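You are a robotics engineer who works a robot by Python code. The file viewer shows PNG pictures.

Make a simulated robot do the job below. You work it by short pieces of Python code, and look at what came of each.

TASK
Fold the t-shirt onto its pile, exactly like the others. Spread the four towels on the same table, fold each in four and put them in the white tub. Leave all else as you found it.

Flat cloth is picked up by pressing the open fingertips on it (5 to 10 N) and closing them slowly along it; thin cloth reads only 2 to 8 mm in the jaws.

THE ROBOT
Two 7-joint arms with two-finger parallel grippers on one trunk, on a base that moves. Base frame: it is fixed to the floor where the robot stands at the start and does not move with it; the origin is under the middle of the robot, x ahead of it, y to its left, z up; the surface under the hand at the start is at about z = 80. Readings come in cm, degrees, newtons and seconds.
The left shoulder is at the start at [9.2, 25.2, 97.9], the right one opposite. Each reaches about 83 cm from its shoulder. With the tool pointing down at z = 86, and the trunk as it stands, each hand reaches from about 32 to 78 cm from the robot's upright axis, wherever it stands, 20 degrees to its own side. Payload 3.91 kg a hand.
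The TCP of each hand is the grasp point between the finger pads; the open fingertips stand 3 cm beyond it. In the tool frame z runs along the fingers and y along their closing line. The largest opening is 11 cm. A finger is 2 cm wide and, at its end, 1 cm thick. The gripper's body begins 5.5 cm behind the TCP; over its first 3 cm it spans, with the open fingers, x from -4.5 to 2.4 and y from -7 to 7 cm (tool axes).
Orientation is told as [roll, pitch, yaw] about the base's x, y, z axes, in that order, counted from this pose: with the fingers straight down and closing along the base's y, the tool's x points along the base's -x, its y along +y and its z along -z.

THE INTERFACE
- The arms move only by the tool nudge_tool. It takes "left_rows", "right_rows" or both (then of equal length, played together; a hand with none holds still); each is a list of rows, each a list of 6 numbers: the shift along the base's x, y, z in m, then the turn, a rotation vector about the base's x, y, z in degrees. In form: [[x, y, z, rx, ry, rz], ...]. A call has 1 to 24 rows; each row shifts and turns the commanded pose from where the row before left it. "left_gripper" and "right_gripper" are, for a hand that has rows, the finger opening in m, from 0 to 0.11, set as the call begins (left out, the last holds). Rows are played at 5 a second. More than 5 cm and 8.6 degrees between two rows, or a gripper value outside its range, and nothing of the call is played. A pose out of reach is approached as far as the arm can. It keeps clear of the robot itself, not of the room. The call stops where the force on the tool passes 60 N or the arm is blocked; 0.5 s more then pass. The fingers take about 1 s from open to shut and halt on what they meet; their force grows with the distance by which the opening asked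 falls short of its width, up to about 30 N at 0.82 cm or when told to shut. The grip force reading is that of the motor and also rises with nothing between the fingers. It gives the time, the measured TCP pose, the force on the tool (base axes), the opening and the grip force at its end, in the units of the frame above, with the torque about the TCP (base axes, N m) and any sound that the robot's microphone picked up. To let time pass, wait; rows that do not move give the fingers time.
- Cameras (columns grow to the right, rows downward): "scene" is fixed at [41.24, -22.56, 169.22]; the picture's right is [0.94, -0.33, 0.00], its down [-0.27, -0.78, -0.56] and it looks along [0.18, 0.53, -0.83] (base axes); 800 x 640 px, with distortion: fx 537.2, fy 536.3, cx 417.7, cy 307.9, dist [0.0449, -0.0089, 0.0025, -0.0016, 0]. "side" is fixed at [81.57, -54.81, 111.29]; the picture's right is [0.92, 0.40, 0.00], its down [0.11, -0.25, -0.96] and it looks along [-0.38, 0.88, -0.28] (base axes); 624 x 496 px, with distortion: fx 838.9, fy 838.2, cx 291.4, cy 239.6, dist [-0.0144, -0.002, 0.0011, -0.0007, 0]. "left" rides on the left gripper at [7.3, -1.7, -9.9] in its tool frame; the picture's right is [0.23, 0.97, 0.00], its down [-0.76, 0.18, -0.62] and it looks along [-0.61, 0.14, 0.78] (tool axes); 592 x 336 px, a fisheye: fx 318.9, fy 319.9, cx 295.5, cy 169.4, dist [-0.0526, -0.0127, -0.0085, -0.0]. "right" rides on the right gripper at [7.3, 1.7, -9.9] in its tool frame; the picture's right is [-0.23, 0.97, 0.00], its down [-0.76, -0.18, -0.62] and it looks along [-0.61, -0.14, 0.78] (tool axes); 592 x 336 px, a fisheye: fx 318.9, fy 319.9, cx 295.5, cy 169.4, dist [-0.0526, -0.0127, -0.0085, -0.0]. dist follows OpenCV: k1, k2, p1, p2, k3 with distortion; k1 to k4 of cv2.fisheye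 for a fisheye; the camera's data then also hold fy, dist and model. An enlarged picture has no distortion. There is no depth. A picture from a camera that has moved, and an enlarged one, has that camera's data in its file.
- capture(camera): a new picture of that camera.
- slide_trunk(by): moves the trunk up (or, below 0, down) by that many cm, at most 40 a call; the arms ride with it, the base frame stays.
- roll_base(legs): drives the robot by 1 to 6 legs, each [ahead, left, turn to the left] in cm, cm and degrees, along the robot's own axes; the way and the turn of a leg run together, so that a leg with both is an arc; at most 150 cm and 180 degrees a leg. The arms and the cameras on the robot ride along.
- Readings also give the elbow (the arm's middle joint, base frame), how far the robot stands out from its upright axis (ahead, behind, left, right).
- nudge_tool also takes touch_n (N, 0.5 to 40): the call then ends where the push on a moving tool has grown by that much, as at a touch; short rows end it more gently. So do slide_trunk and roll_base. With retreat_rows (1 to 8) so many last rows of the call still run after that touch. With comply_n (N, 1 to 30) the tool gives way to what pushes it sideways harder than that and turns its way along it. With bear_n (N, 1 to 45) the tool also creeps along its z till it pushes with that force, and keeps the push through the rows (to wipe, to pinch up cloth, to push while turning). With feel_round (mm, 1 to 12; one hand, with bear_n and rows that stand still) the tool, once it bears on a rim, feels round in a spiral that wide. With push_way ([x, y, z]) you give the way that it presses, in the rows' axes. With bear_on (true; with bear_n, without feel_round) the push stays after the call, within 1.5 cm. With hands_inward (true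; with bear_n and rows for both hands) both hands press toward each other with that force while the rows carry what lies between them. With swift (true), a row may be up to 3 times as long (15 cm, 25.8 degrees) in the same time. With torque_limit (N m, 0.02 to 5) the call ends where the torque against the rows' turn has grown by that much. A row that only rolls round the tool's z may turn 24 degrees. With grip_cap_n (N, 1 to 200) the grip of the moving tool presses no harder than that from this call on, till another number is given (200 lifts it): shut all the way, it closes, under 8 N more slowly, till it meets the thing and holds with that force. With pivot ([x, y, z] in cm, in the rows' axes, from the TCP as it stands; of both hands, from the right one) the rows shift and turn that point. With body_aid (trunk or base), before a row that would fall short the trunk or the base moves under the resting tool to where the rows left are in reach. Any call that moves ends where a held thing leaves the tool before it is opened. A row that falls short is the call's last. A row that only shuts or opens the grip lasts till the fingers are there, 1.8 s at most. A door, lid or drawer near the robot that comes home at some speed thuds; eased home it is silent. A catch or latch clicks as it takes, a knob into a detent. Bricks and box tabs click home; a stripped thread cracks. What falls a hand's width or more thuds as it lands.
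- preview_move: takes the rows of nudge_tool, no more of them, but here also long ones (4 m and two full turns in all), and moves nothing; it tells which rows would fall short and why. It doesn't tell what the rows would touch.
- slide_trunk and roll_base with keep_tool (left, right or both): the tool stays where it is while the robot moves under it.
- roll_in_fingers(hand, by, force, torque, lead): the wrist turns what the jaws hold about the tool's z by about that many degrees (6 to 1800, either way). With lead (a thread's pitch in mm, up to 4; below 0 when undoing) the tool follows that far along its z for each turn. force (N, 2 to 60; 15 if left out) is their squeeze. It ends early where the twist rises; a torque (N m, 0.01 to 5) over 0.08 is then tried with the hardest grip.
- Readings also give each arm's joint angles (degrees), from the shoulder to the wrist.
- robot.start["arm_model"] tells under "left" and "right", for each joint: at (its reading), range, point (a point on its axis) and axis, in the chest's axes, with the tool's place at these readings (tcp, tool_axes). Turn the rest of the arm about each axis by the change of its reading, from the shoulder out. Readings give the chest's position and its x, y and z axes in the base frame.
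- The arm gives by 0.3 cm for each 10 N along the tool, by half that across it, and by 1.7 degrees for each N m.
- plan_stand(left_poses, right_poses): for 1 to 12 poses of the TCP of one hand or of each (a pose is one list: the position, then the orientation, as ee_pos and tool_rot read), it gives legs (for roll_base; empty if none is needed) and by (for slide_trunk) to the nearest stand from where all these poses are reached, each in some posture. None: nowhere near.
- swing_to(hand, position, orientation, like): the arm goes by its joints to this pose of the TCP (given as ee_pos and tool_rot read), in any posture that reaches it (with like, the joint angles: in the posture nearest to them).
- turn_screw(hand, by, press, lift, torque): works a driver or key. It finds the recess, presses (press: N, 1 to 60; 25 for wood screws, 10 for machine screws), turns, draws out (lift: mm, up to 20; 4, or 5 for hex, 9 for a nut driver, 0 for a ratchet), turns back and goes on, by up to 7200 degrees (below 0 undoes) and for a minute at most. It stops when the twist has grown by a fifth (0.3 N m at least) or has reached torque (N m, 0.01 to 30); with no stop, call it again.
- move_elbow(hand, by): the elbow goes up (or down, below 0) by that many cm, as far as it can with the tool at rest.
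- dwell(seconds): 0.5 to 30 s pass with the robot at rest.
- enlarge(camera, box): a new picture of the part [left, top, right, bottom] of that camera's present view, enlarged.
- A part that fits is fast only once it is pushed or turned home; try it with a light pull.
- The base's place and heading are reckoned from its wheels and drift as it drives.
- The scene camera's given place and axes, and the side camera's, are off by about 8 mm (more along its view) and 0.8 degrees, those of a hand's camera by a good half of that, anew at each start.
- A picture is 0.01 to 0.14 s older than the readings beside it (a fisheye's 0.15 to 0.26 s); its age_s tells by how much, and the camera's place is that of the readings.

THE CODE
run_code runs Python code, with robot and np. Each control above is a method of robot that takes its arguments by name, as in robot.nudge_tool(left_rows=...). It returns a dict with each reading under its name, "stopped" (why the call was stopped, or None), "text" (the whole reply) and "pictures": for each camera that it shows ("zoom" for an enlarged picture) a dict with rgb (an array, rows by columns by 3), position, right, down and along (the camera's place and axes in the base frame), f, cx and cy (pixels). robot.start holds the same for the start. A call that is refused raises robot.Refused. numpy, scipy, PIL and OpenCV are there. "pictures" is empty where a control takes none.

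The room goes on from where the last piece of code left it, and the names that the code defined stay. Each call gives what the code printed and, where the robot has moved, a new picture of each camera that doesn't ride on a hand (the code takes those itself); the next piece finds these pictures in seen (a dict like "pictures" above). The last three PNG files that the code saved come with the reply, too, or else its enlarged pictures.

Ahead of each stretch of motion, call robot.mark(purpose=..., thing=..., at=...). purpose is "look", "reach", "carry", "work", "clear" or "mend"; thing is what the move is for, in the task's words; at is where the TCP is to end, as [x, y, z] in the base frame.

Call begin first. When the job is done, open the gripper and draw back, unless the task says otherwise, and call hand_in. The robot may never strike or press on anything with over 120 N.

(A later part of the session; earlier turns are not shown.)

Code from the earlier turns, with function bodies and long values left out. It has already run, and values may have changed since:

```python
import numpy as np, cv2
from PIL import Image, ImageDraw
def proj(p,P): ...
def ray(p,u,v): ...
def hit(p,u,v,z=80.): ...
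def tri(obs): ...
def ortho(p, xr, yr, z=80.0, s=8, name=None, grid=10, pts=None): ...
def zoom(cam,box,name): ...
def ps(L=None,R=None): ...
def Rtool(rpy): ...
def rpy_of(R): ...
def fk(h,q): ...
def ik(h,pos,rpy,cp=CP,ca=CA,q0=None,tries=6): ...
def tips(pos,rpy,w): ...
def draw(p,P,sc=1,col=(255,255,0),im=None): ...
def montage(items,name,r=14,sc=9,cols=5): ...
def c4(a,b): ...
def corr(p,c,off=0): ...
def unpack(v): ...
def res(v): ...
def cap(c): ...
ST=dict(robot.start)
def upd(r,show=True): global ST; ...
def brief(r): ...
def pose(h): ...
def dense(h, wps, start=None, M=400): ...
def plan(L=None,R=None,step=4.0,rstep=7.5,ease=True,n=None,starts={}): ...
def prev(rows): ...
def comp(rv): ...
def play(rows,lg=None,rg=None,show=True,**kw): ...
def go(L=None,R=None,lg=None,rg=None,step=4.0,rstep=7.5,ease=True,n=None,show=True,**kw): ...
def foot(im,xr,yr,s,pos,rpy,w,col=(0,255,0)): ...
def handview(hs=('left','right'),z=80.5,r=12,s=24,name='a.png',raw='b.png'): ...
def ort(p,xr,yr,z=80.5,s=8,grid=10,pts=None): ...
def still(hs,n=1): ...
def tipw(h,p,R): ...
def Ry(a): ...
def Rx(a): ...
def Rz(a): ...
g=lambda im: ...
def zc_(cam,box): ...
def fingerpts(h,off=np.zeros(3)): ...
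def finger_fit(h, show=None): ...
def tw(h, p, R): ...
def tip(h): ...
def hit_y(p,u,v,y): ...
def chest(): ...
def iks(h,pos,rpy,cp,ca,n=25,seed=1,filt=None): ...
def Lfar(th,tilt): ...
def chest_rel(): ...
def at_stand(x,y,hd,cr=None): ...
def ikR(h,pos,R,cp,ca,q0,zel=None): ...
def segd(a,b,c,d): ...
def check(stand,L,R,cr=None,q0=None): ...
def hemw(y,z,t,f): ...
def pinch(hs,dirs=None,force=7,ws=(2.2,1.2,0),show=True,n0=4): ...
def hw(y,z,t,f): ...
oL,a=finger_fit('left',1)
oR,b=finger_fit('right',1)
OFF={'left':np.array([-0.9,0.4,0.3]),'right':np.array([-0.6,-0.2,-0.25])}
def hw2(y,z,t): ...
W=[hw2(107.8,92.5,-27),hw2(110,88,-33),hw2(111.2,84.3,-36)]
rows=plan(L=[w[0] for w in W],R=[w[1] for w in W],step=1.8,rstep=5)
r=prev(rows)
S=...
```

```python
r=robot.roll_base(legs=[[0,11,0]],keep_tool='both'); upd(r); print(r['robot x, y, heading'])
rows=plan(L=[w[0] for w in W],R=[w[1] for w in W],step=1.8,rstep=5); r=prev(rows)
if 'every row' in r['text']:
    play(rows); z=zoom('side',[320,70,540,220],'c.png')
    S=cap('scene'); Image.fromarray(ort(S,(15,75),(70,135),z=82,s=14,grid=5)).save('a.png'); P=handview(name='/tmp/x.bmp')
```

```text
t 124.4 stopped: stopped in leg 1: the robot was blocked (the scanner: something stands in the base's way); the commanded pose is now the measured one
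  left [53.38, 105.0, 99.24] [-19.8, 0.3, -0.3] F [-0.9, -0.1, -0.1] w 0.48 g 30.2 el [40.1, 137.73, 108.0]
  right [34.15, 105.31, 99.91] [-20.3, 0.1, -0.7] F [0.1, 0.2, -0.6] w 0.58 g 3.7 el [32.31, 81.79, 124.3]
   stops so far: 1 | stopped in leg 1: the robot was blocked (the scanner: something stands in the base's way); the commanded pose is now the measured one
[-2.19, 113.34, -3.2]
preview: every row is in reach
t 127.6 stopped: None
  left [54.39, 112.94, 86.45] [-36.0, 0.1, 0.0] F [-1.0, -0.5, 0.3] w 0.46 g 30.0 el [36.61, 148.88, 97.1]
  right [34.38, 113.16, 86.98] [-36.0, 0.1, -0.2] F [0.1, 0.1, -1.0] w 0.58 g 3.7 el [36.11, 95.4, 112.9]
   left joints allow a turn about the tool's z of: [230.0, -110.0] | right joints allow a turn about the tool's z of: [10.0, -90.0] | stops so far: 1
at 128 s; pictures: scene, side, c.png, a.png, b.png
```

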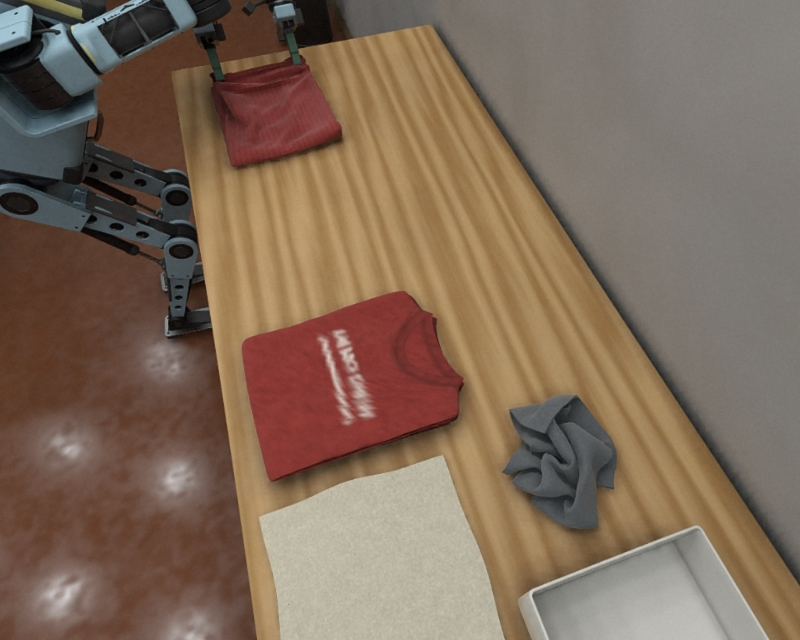

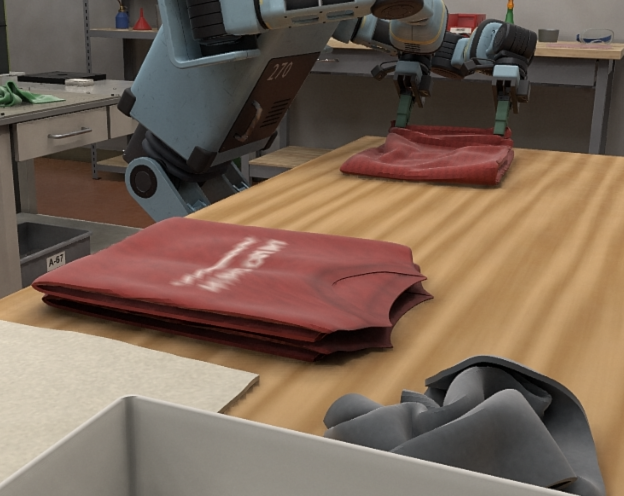

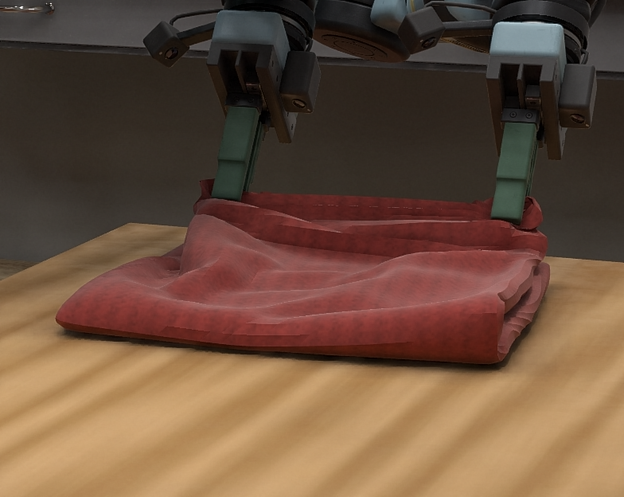

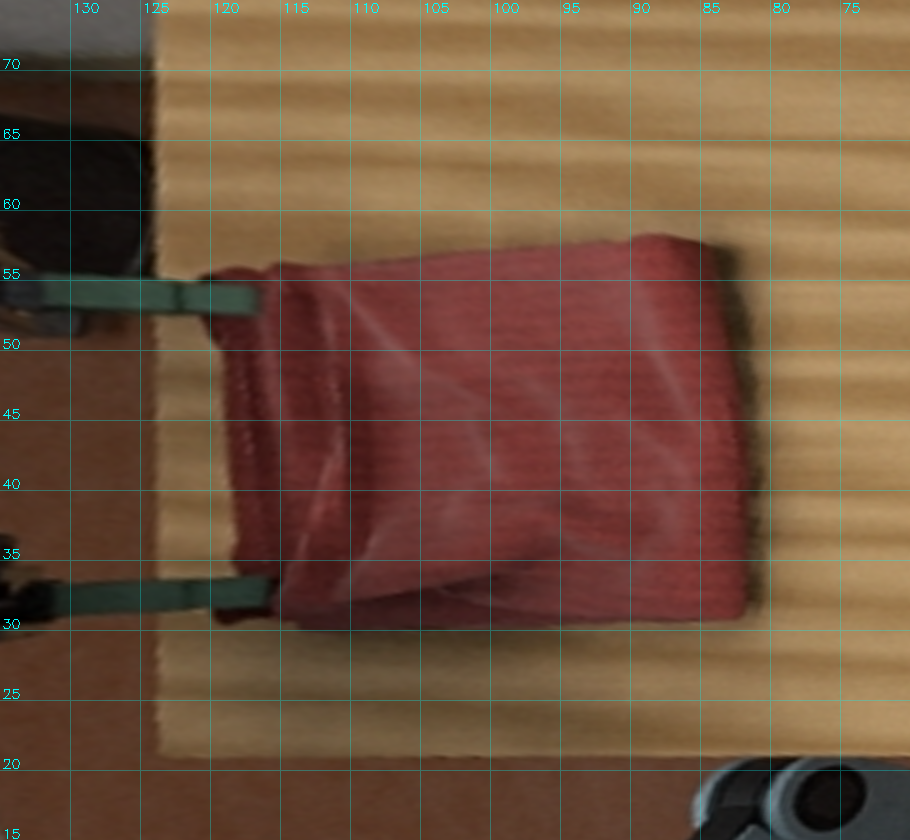

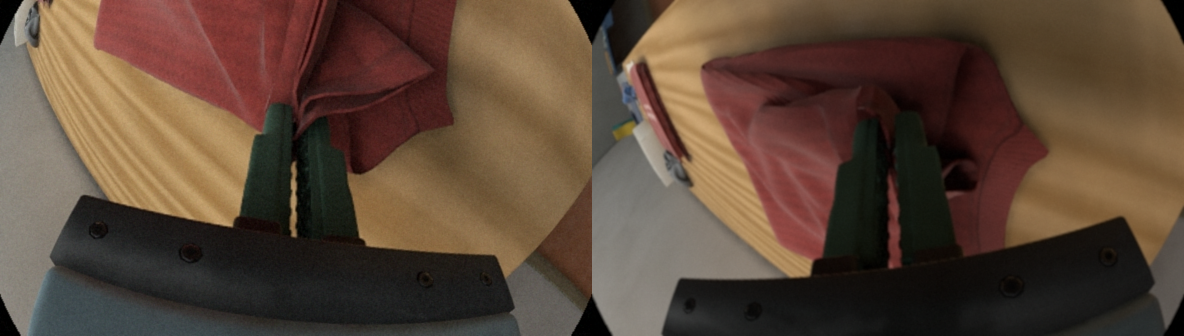

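```python
P=handview(z=81,r=14,s=20,raw=None)
g=lambda im:np.clip(255*(im/255.)**.7,0,255).astype(np.uint8)
Image.fromarray(np.vstack([cv2.resize(g(P[h]['rgb'][:250,60:520]),None,fx=2.2,fy=2.2,interpolation=cv2.INTER_CUBIC) for h in('left','right')])).save('b.png')
z=zoom('scene',[195,40,355,168],'c.png'); print(tip('left'),tip('right'))
```

```text
[ 53.49 111.58  84.32] [ 33.77 111.2   84.3 ]
at 128 s; pictures: a.png, b.png, c.png
```

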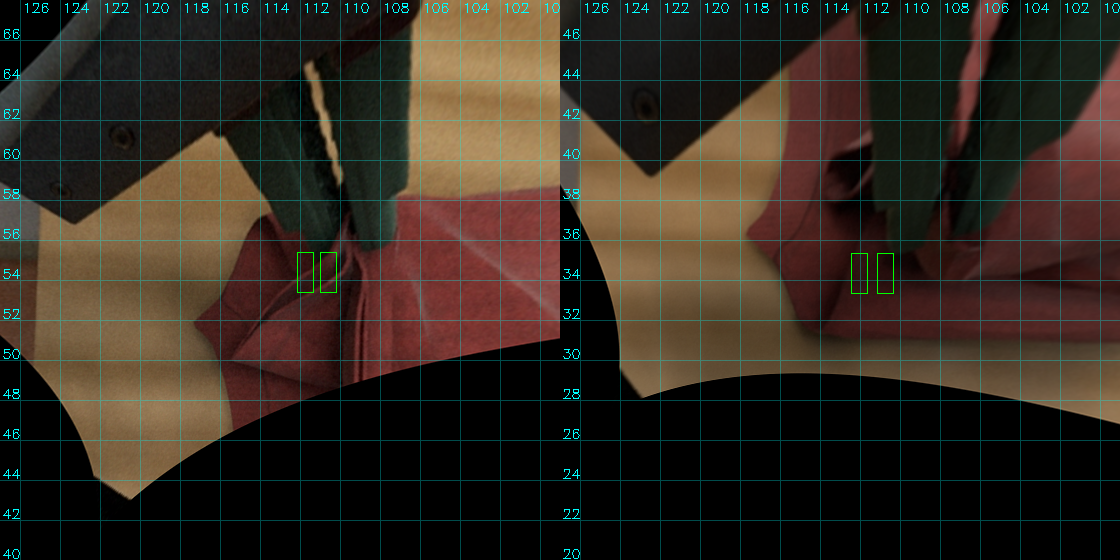

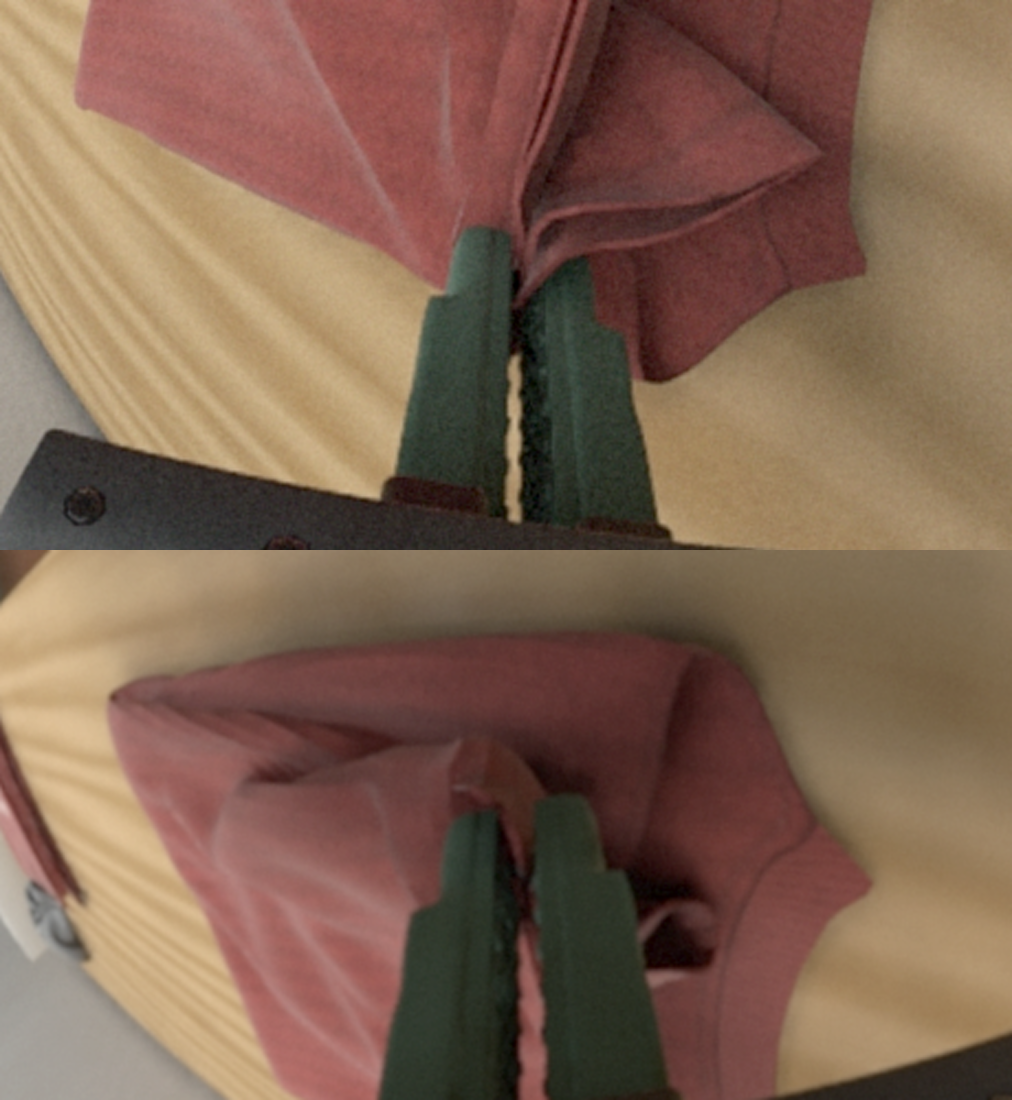

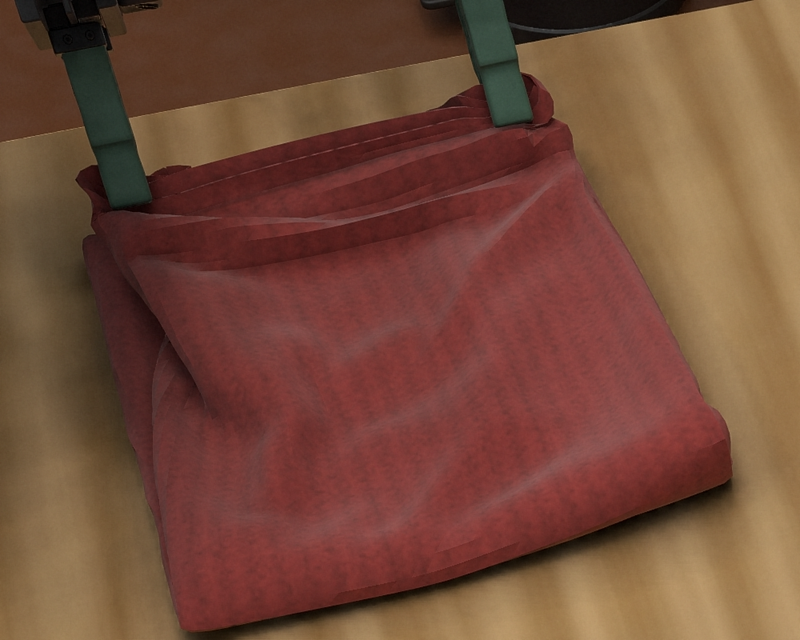

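```python
def tt(h,p,R):
    # told xy of the fingertip, true z
    R=np.array(R) if np.ndim(R)==2 else Rtool(R)
    return (np.array(p,float)-3*R[:,2]-[0,0,OFF[h][2]],R)
Rq=Rx(-12)@Rtool([0,0,0])
go(L=[tt('left',[54.6,111.9,82.9],Rq)],R=[tt('right',[34.0,112.4,82.9],Rq)],step=1.2,rstep=6)
robot.mark(purpose='reach',thing='folded t-shirt (hem and shoulders together)',at=[54.6,114.6,84])
go(L=[tt('left',[54.6,114.0,82.5],Rq)],R=[tt('right',[34.0,114.5,82.5],Rq)],n=2,ease=False,lg=5,rg=5)
P=handview(z=81,r=10,s=28,raw=None)
Image.fromarray(np.vstack([cv2.resize(g(P[h]['rgb'][:250,60:520]),None,fx=2.2,fy=2.2,interpolation=cv2.INTER_CUBIC) for h in('left','right')])).save('b.png')
z=zoom('scene',[195,40,355,168],'c.png')
```

```text
t 130.3 stopped: None
  left [54.61, 112.49, 85.61] [-12.1, -0.1, -0.2] F [-1.4, -0.5, 0.0] w 0.48 g 29.7 el [39.19, 142.99, 101.09]
  right [34.04, 113.12, 86.04] [-12.0, -0.3, 0.1] F [1.1, -0.3, -0.5] w 0.58 g 4.1 el [37.2, 87.3, 111.89]
   left joints allow a turn about the tool's z of: [230.0, -110.0] | right joints allow a turn about the tool's z of: [260.0, -90.0] | stops so far: 1
t 131.3 stopped: None
  left [54.61, 114.64, 85.09] [-12.2, 0.0, 0.3] F [-0.2, -0.2, 0.1] w 5.03 g 0.0 el [38.71, 145.01, 100.7]
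  right [33.88, 115.09, 85.69] [-11.9, 0.1, 0.0] F [0.1, -0.1, -0.3] w 4.96 g 0.1 el [37.2, 89.11, 111.29]
   left joints allow a turn about the tool's z of: [230.0, -110.0] | right joints allow a turn about the tool's z of: [250.0, -90.0] | stops so far: 1
at 131 s; pictures: scene, side, a.png, b.png, c.png
```

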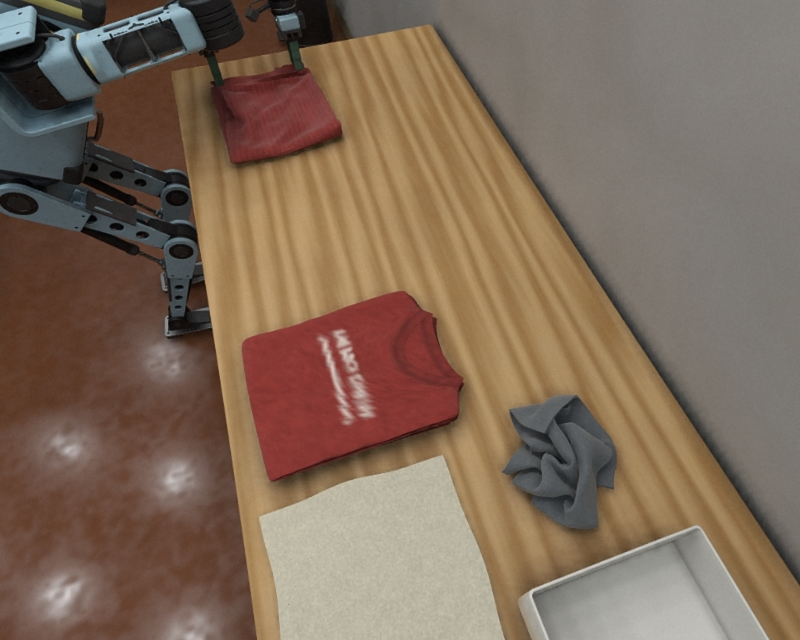

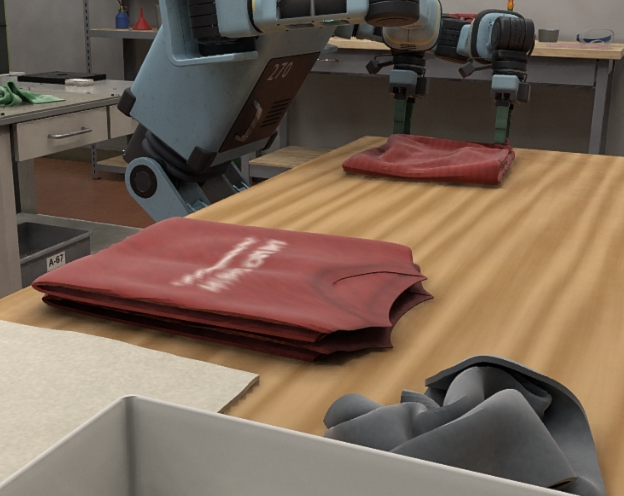

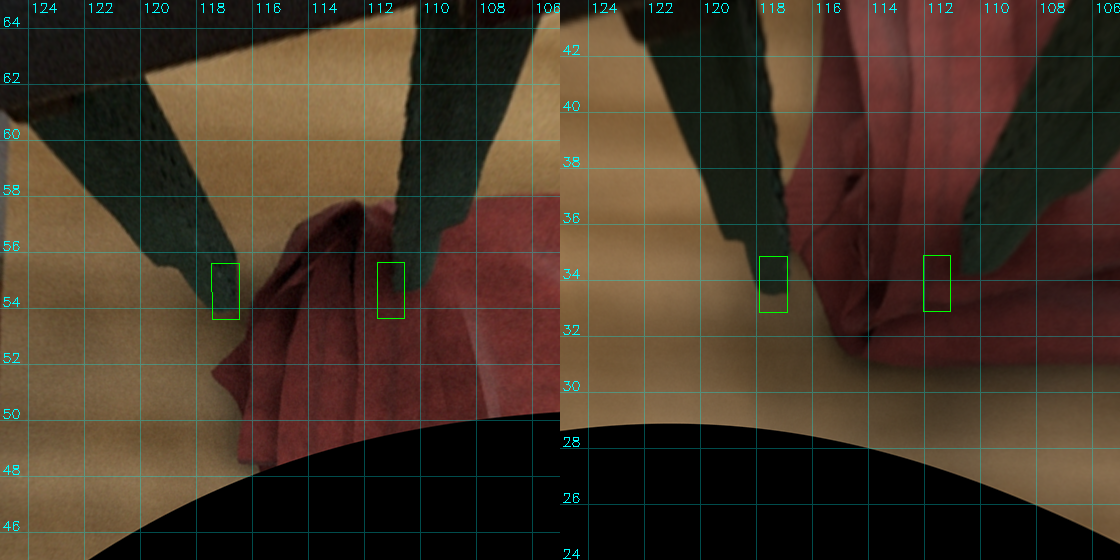

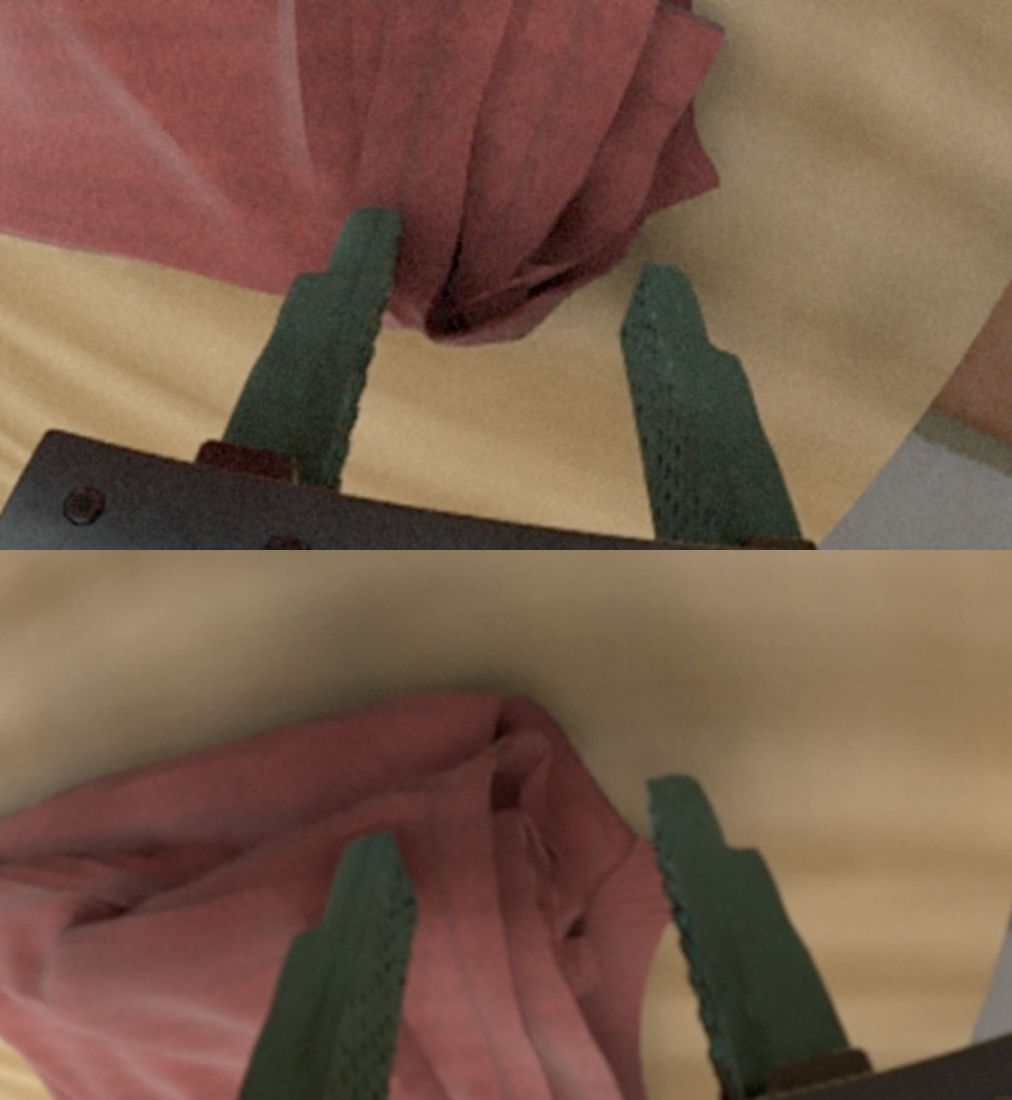

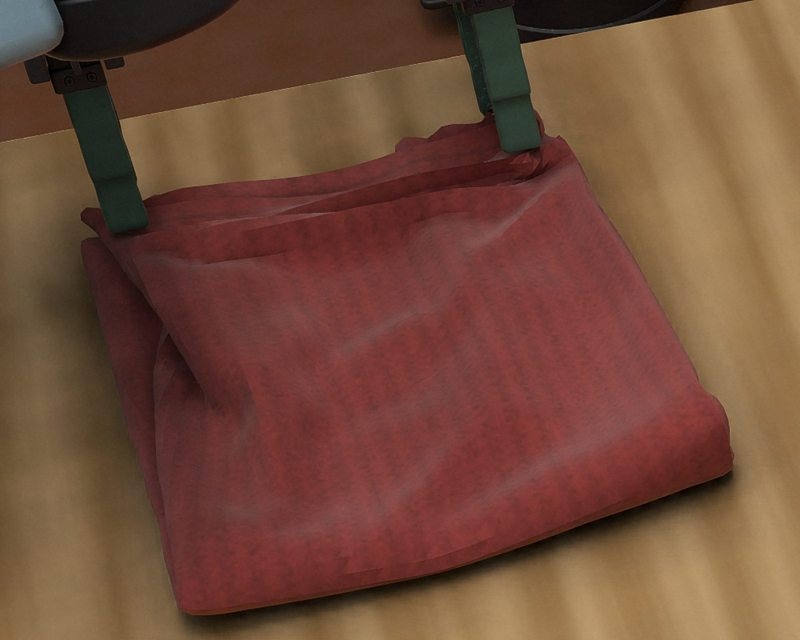

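```python
go(L=[tt('left',[54.6,113.45,81.3],Rq)],R=[tt('right',[34.0,114.15,81.3],Rq)],n=2,ease=False,lg=5.4,rg=5.4,show=False)
def pinch(hs,dirs=None,force=7,ws=(2.2,1.2,0),show=True,n0=4,wend=.6):
    r=play(still(hs,n0),bear_n=force,show=False)
    if show: print('touch',[(h,r[h+'_ee_pos'],r[h+'_ft_force'][2]) for h in hs])
    for w in ws:
        rows={}
        for h in hs:
            d=np.zeros(6)
            if dirs and h in dirs:
                y=pose(h)[1][:,1]; y=y*np.sign(y[:2]@np.array(dirs[h])); d[:3]=y*max(0,ST[h+'_grip_width']-max(w,wend))/200
            rows[h]=np.array([d] if w>0 or not dirs else [d,np.zeros(6),np.zeros(6)])
        r=play(rows,lg=w if 'left' in hs else None,rg=w if 'right' in hs else None,bear_n=force,show=False)
        if show: print(w,[(h,r[h+'_ee_pos'],r[h+'_grip_width'],r[h+'_ft_force'][2],r[h+'_gripper_force']) for h in hs],r['time'])
    return r
r=pinch(('left','right'),{'left':(0,-1),'right':(0,-1)},force=8,ws=(4.2,3.1,2.0,0),n0=6,wend=1.2)
P=handview(z=81,r=10,s=28,raw=None)
Image.fromarray(np.vstack([cv2.resize(g(P[h]['rgb'][:250,60:520]),None,fx=2.2,fy=2.2,interpolation=cv2.INTER_CUBIC) for h in('left','right')])).save('b.png')
z=zoom('scene',[195,40,355,168],'c.png')
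```

```text
touch [('left', [54.52, 113.98, 83.41], 7.5), ('right', [34.02, 114.66, 83.88], 8.1)]
4.2 [('left', [54.54, 113.4, 83.3], 4.05, 4.6, 0.2), ('right', [34.0, 114.07, 83.78], 3.96, 2.5, 0.1)] 135.2
3.1 [('left', [54.55, 112.92, 83.29], 3.06, 4.8, 0.3), ('right', [34.04, 113.58, 83.7], 2.99, 3.1, 1.0)] 136.1
2.0 [('left', [54.55, 112.28, 83.38], 1.8, 5.6, 0.7), ('right', [34.05, 113.14, 83.78], 2.06, 5.3, 1.1)] 137.0
0 [('left', [54.55, 112.05, 83.42], 0.56, 7.8, 18.6), ('right', [34.06, 112.74, 83.97], 0.71, 8.1, 26.6)] 137.9
at 138 s; pictures: scene, side, a.png, b.png, c.png
```

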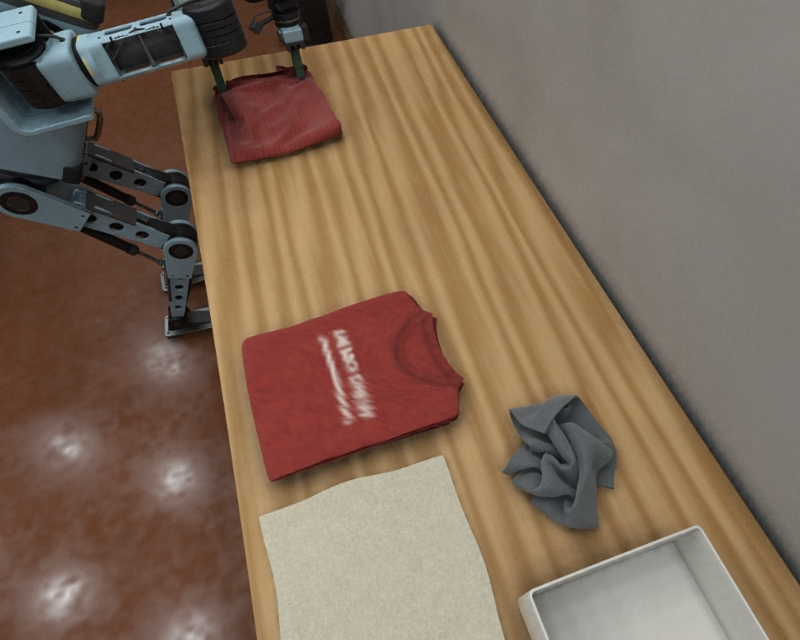

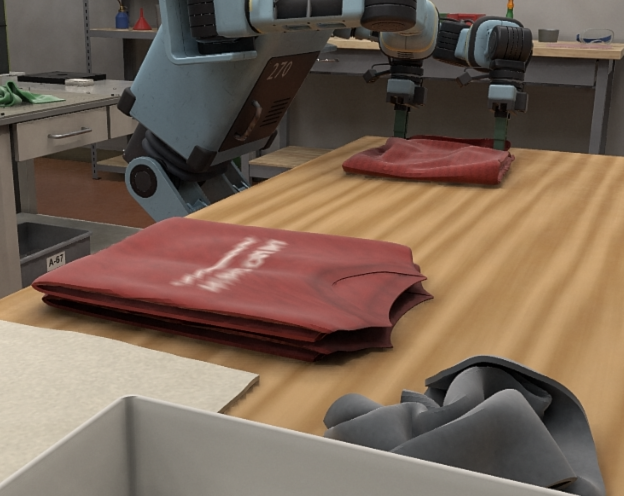

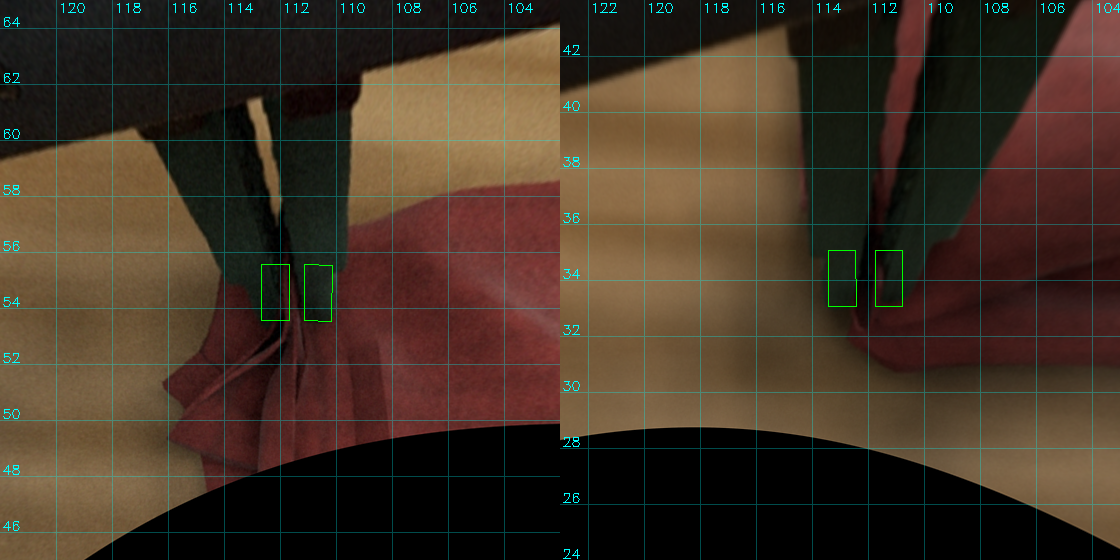

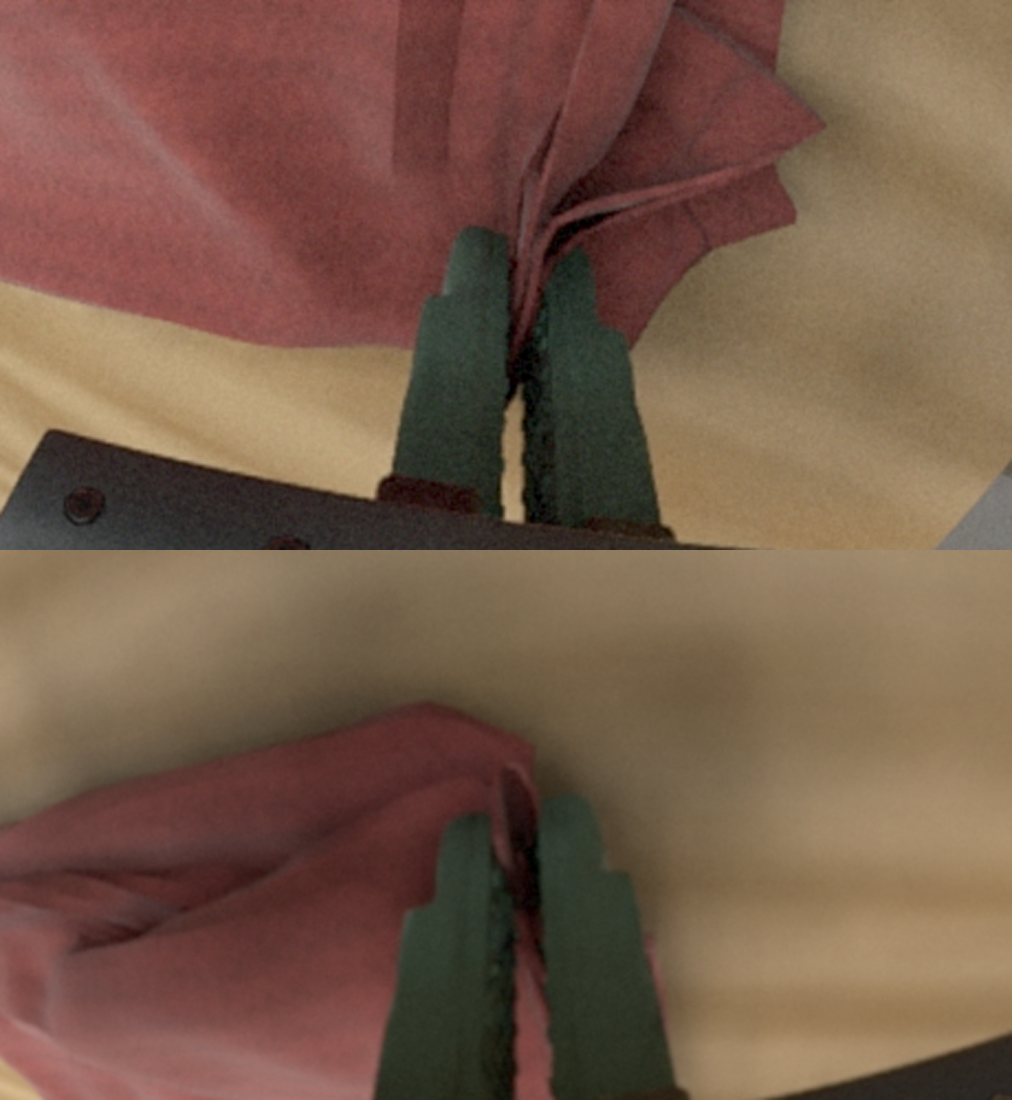

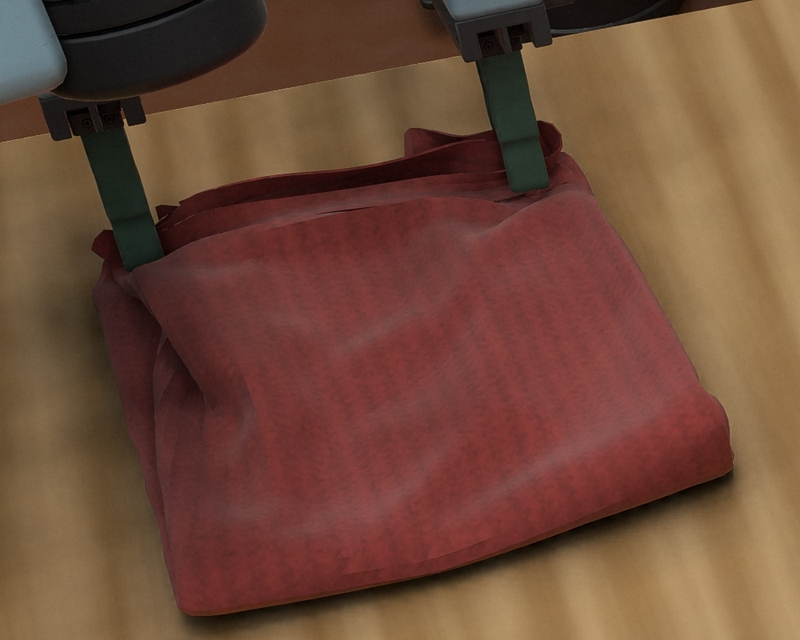

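```python
robot.mark(purpose='carry',thing='folded t-shirt to its pile',at=[58,21,88])
pl,Rl=pose('left'); pr,Rr=pose('right')
go(L=[(pl+[0,-.5,4.5],None)],R=[(pr+[0,-.5,4.5],None)],step=1.2)
P={h:cap(h) for h in('left','right')}
Image.fromarray(np.vstack([cv2.resize(g(P[h]['rgb'][:250,60:520]),None,fx=2.2,fy=2.2,interpolation=cv2.INTER_CUBIC) for h in('left','right')])).save('b.png')
z=zoom('side',[430,100,540,190],'c.png'); z=zoom('scene',[195,30,355,158],'a.png')
```

```text
t 139.6 stopped: None
  left [54.61, 111.52, 87.56] [-11.6, 0.0, -0.3] F [0.0, -0.8, 0.1] w 0.48 g 29.9 el [39.5, 141.89, 102.2]
  right [34.07, 112.18, 88.03] [-12.2, 0.2, 0.3] F [0.5, 0.0, 0.0] w 0.59 g 23.6 el [36.99, 86.11, 112.8]
   left joints allow a turn about the tool's z of: [230.0, -120.0] | right joints allow a turn about the tool's z of: [260.0, -90.0] | stops so far: 1
at 140 s; pictures: scene, side, b.png, c.png, a.png
```

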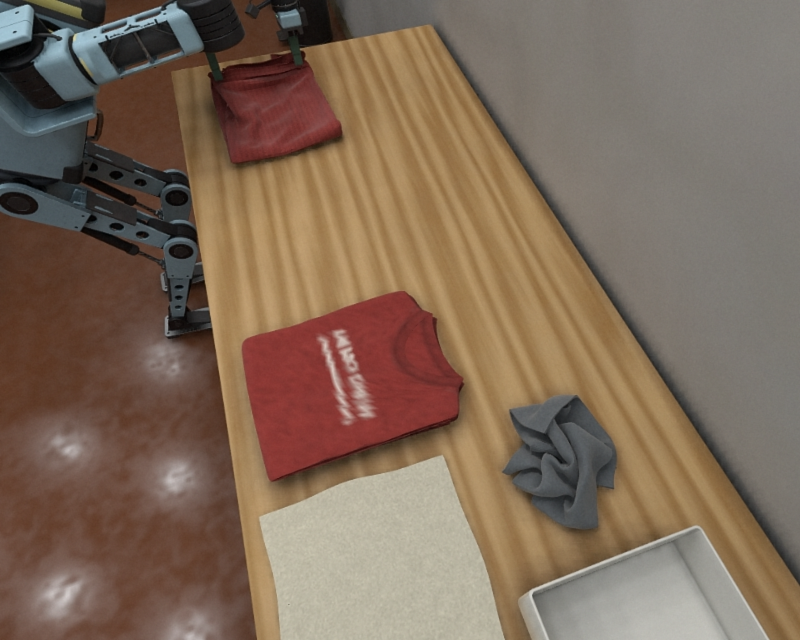

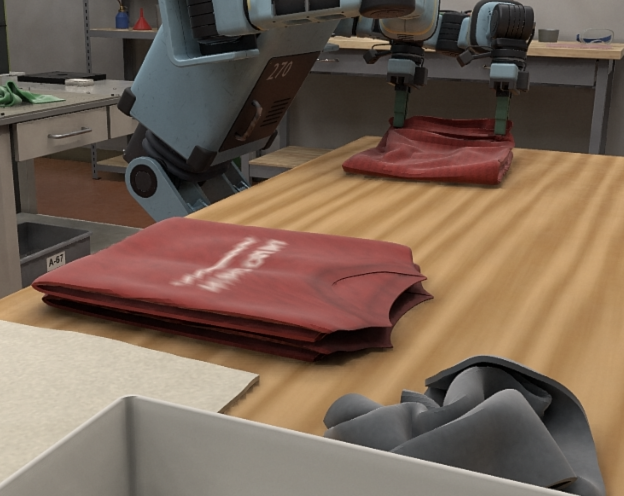

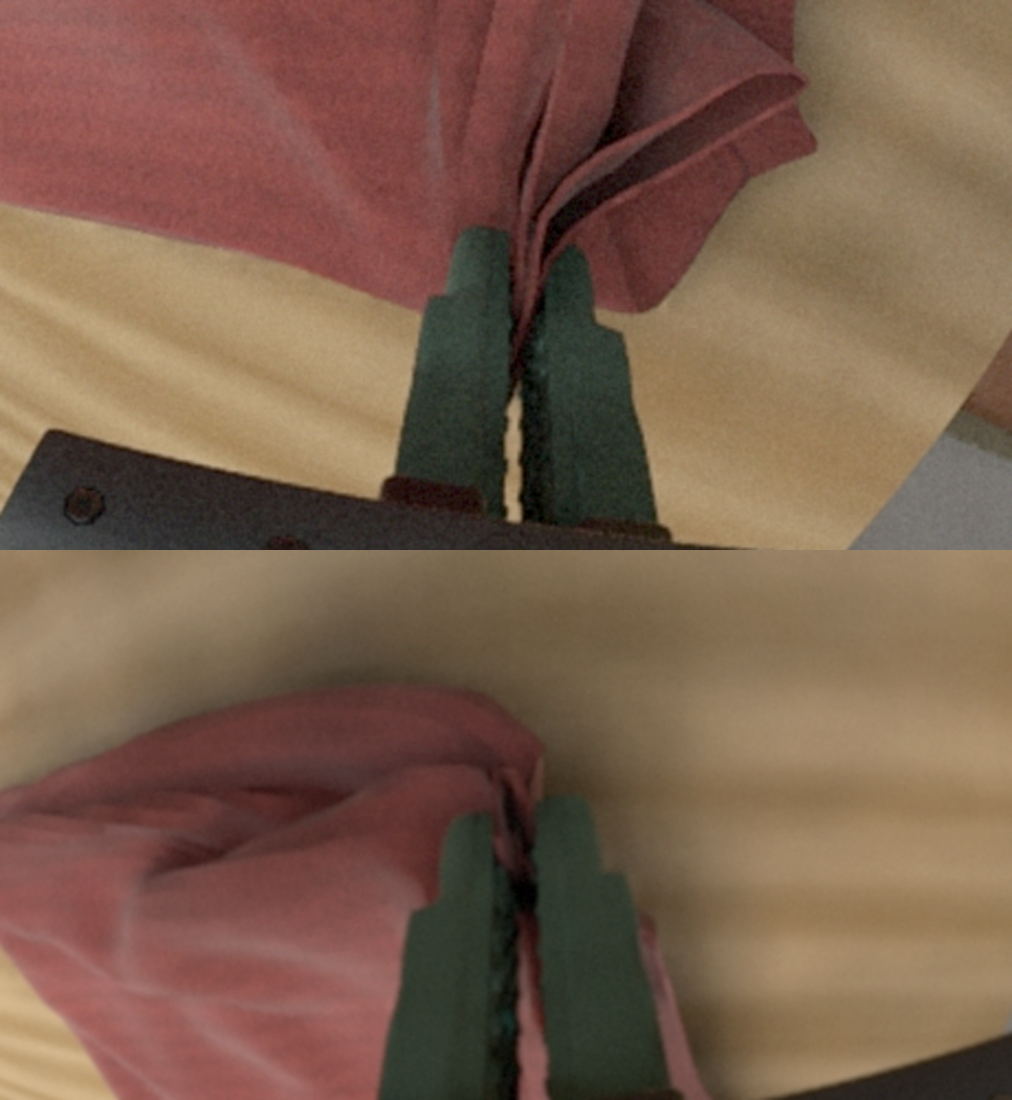

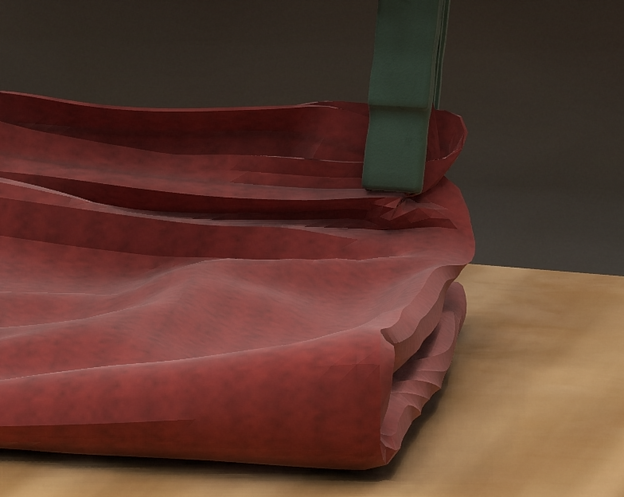

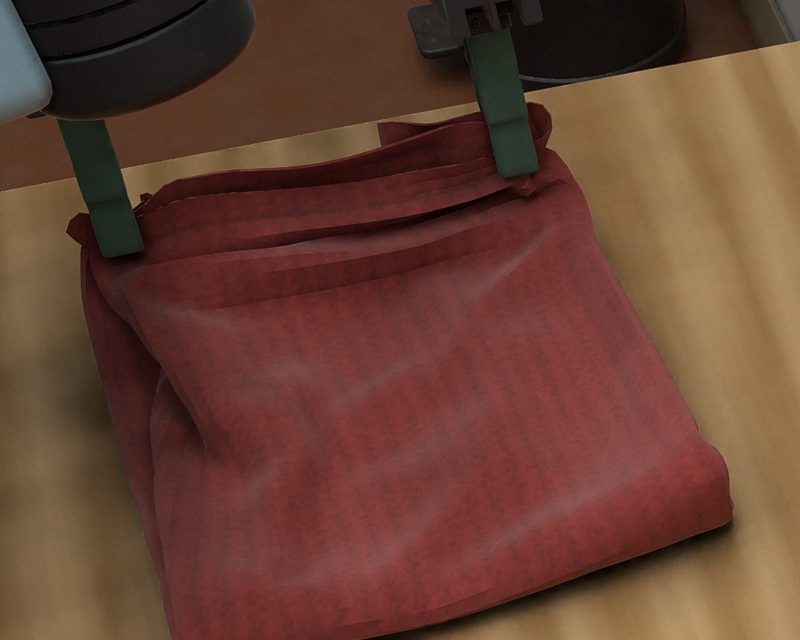

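```python
robot.mark(purpose='mend',thing='folded t-shirt: take the far shoulder too',at=[54.6,112.8,83.6])
pr,Rr=pose('right'); R9=Rx(-9)@Rtool([0,0,0])
go(L=[tt('left',[54.7,110.1,82.3],R9)],R=[(pr+[0,.3,-3],None)],step=1.2,show=False)
go(L=[tt('left',[54.7,112.3,82.1],R9)],n=2,ease=False,lg=5)
P=handview(('left',),z=80.6,r=8,s=34,raw=None)
Image.fromarray(cv2.resize(g(P['left']['rgb'][:250,60:520]),None,fx=2.2,fy=2.2,interpolation=cv2.INTER_CUBIC)).save('b.png')
```

```text
t 141.9 stopped: None
  left [54.67, 112.79, 84.73] [-9.1, -0.1, 0.0] F [0.0, -0.2, 0.1] w 4.96 g 0.6 el [39.3, 142.5, 101.41]
  right [34.1, 112.43, 85.12] [-12.2, 0.3, 0.2] F [0.4, 0.2, 0.4] w 0.61 g 23.9 el [37.31, 86.71, 111.09]
   left joints allow a turn about the tool's z of: [230.0, -110.0] | stops so far: 1
at 142 s; pictures: scene, side, a.png, b.png
```

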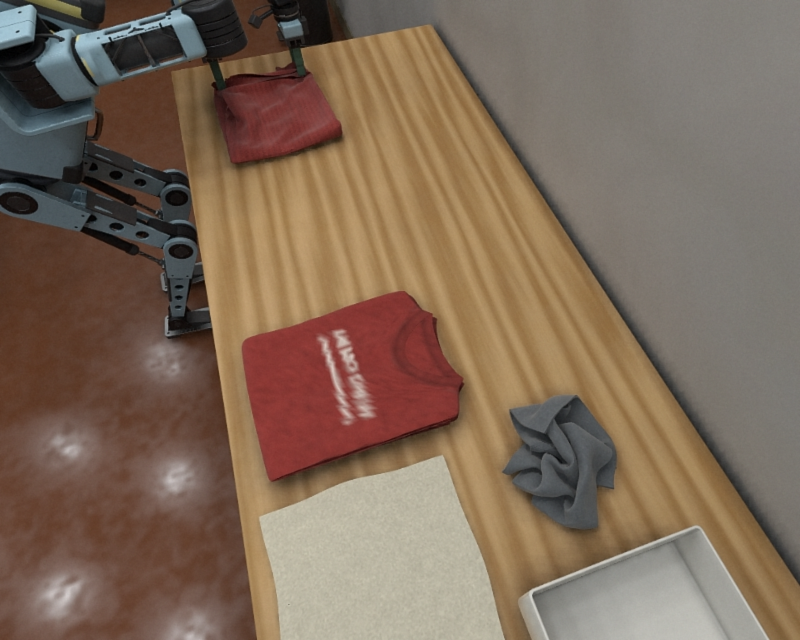

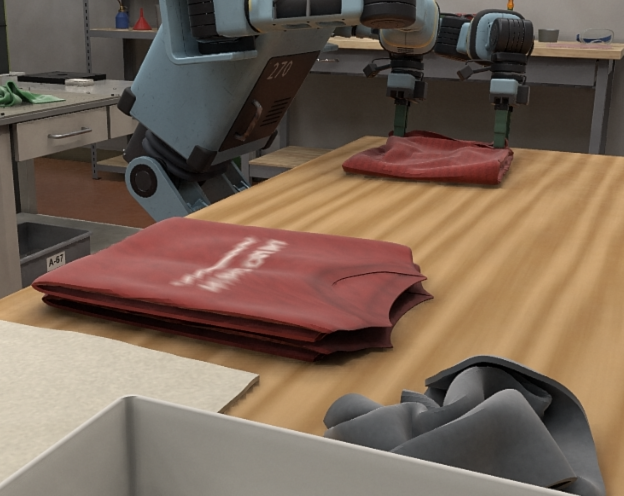

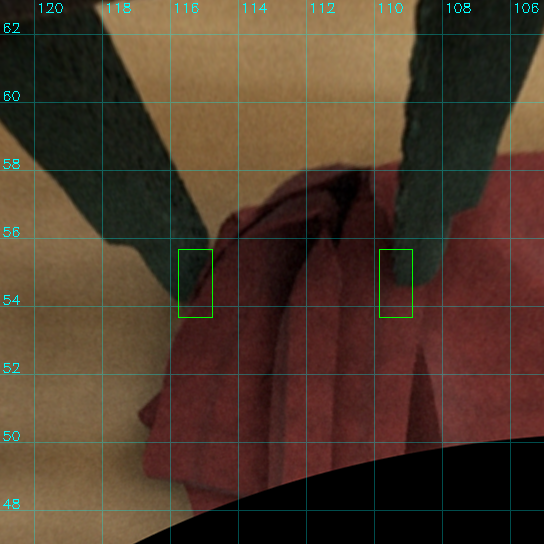

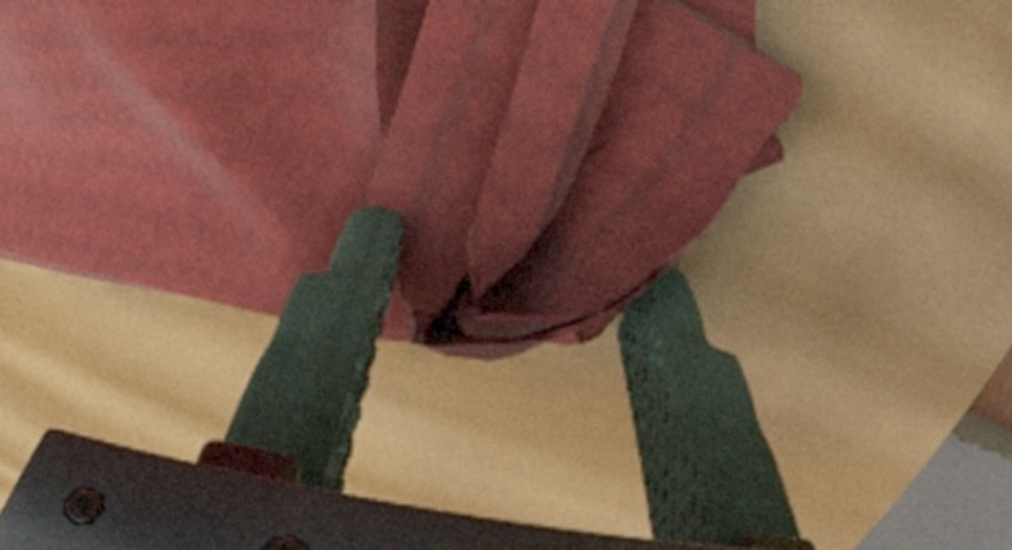

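```python
go(L=[tt('left',[54.3,111.5,81.3],R9)],n=2,ease=False,show=False)
r=play(still(['left'],6),bear_n=8,show=False); print(r['left_ee_pos'],r['left_ft_force'],r['left_ft_torque'])
for w,dt in [(4,-1.5),(3,-2),(2,-3),(0,-4)]:
    p,R=pose('left'); w0=ST['left_grip_width']; R2=Rx(dt)@R
    d=np.array([0,-(w0-max(w,1.1))/2,0])+3*(R[:,2]-R2[:,2])
    rows={'left':np.array([np.r_[d/100,dt,0,0],np.zeros(6)]+([np.zeros(6)] if w==0 else []))}
    r=play(rows,lg=w,bear_n=8,show=False); print(w,r['left_ee_pos'],r['left_tool_rot'],r['left_grip_width'],r['left_ft_force'],r['left_ft_torque'],r['left_gripper_force'])
P=handview(('left',),z=80.6,r=8,s=34,raw=None)
Image.fromarray(cv2.resize(g(P['left']['rgb'][:250,60:520]),None,fx=2.2,fy=2.2,interpolation=cv2.INTER_CUBIC)).save('b.png')
```

```text
[54.38, 111.88, 83.39] [-0.4, 1.0, 7.6] [0.08, 0.01, 0.04]
4 [54.39, 111.45, 83.39] [-10.4, 0.2, 0.1] 3.96 [-1.2, 0.4, 6.1] [0.05, 0.05, 0.02] 0.1
3 [54.37, 111.1, 83.4] [-12.4, 0.0, 0.1] 3.03 [-0.8, 2.1, 7.3] [0.11, 0.01, 0.01] 1.4
2 [54.38, 110.72, 83.4] [-15.3, 0.0, 0.2] 2.11 [-0.4, 2.2, 7.2] [0.09, 0.02, 0.0] 3.0
0 [54.4, 110.41, 83.41] [-19.9, 0.0, 0.2] 0.71 [-0.9, 2.2, 7.8] [0.02, 0.04, 0.0] 22.9
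at 148 s; pictures: scene, side, a.png, b.png
```

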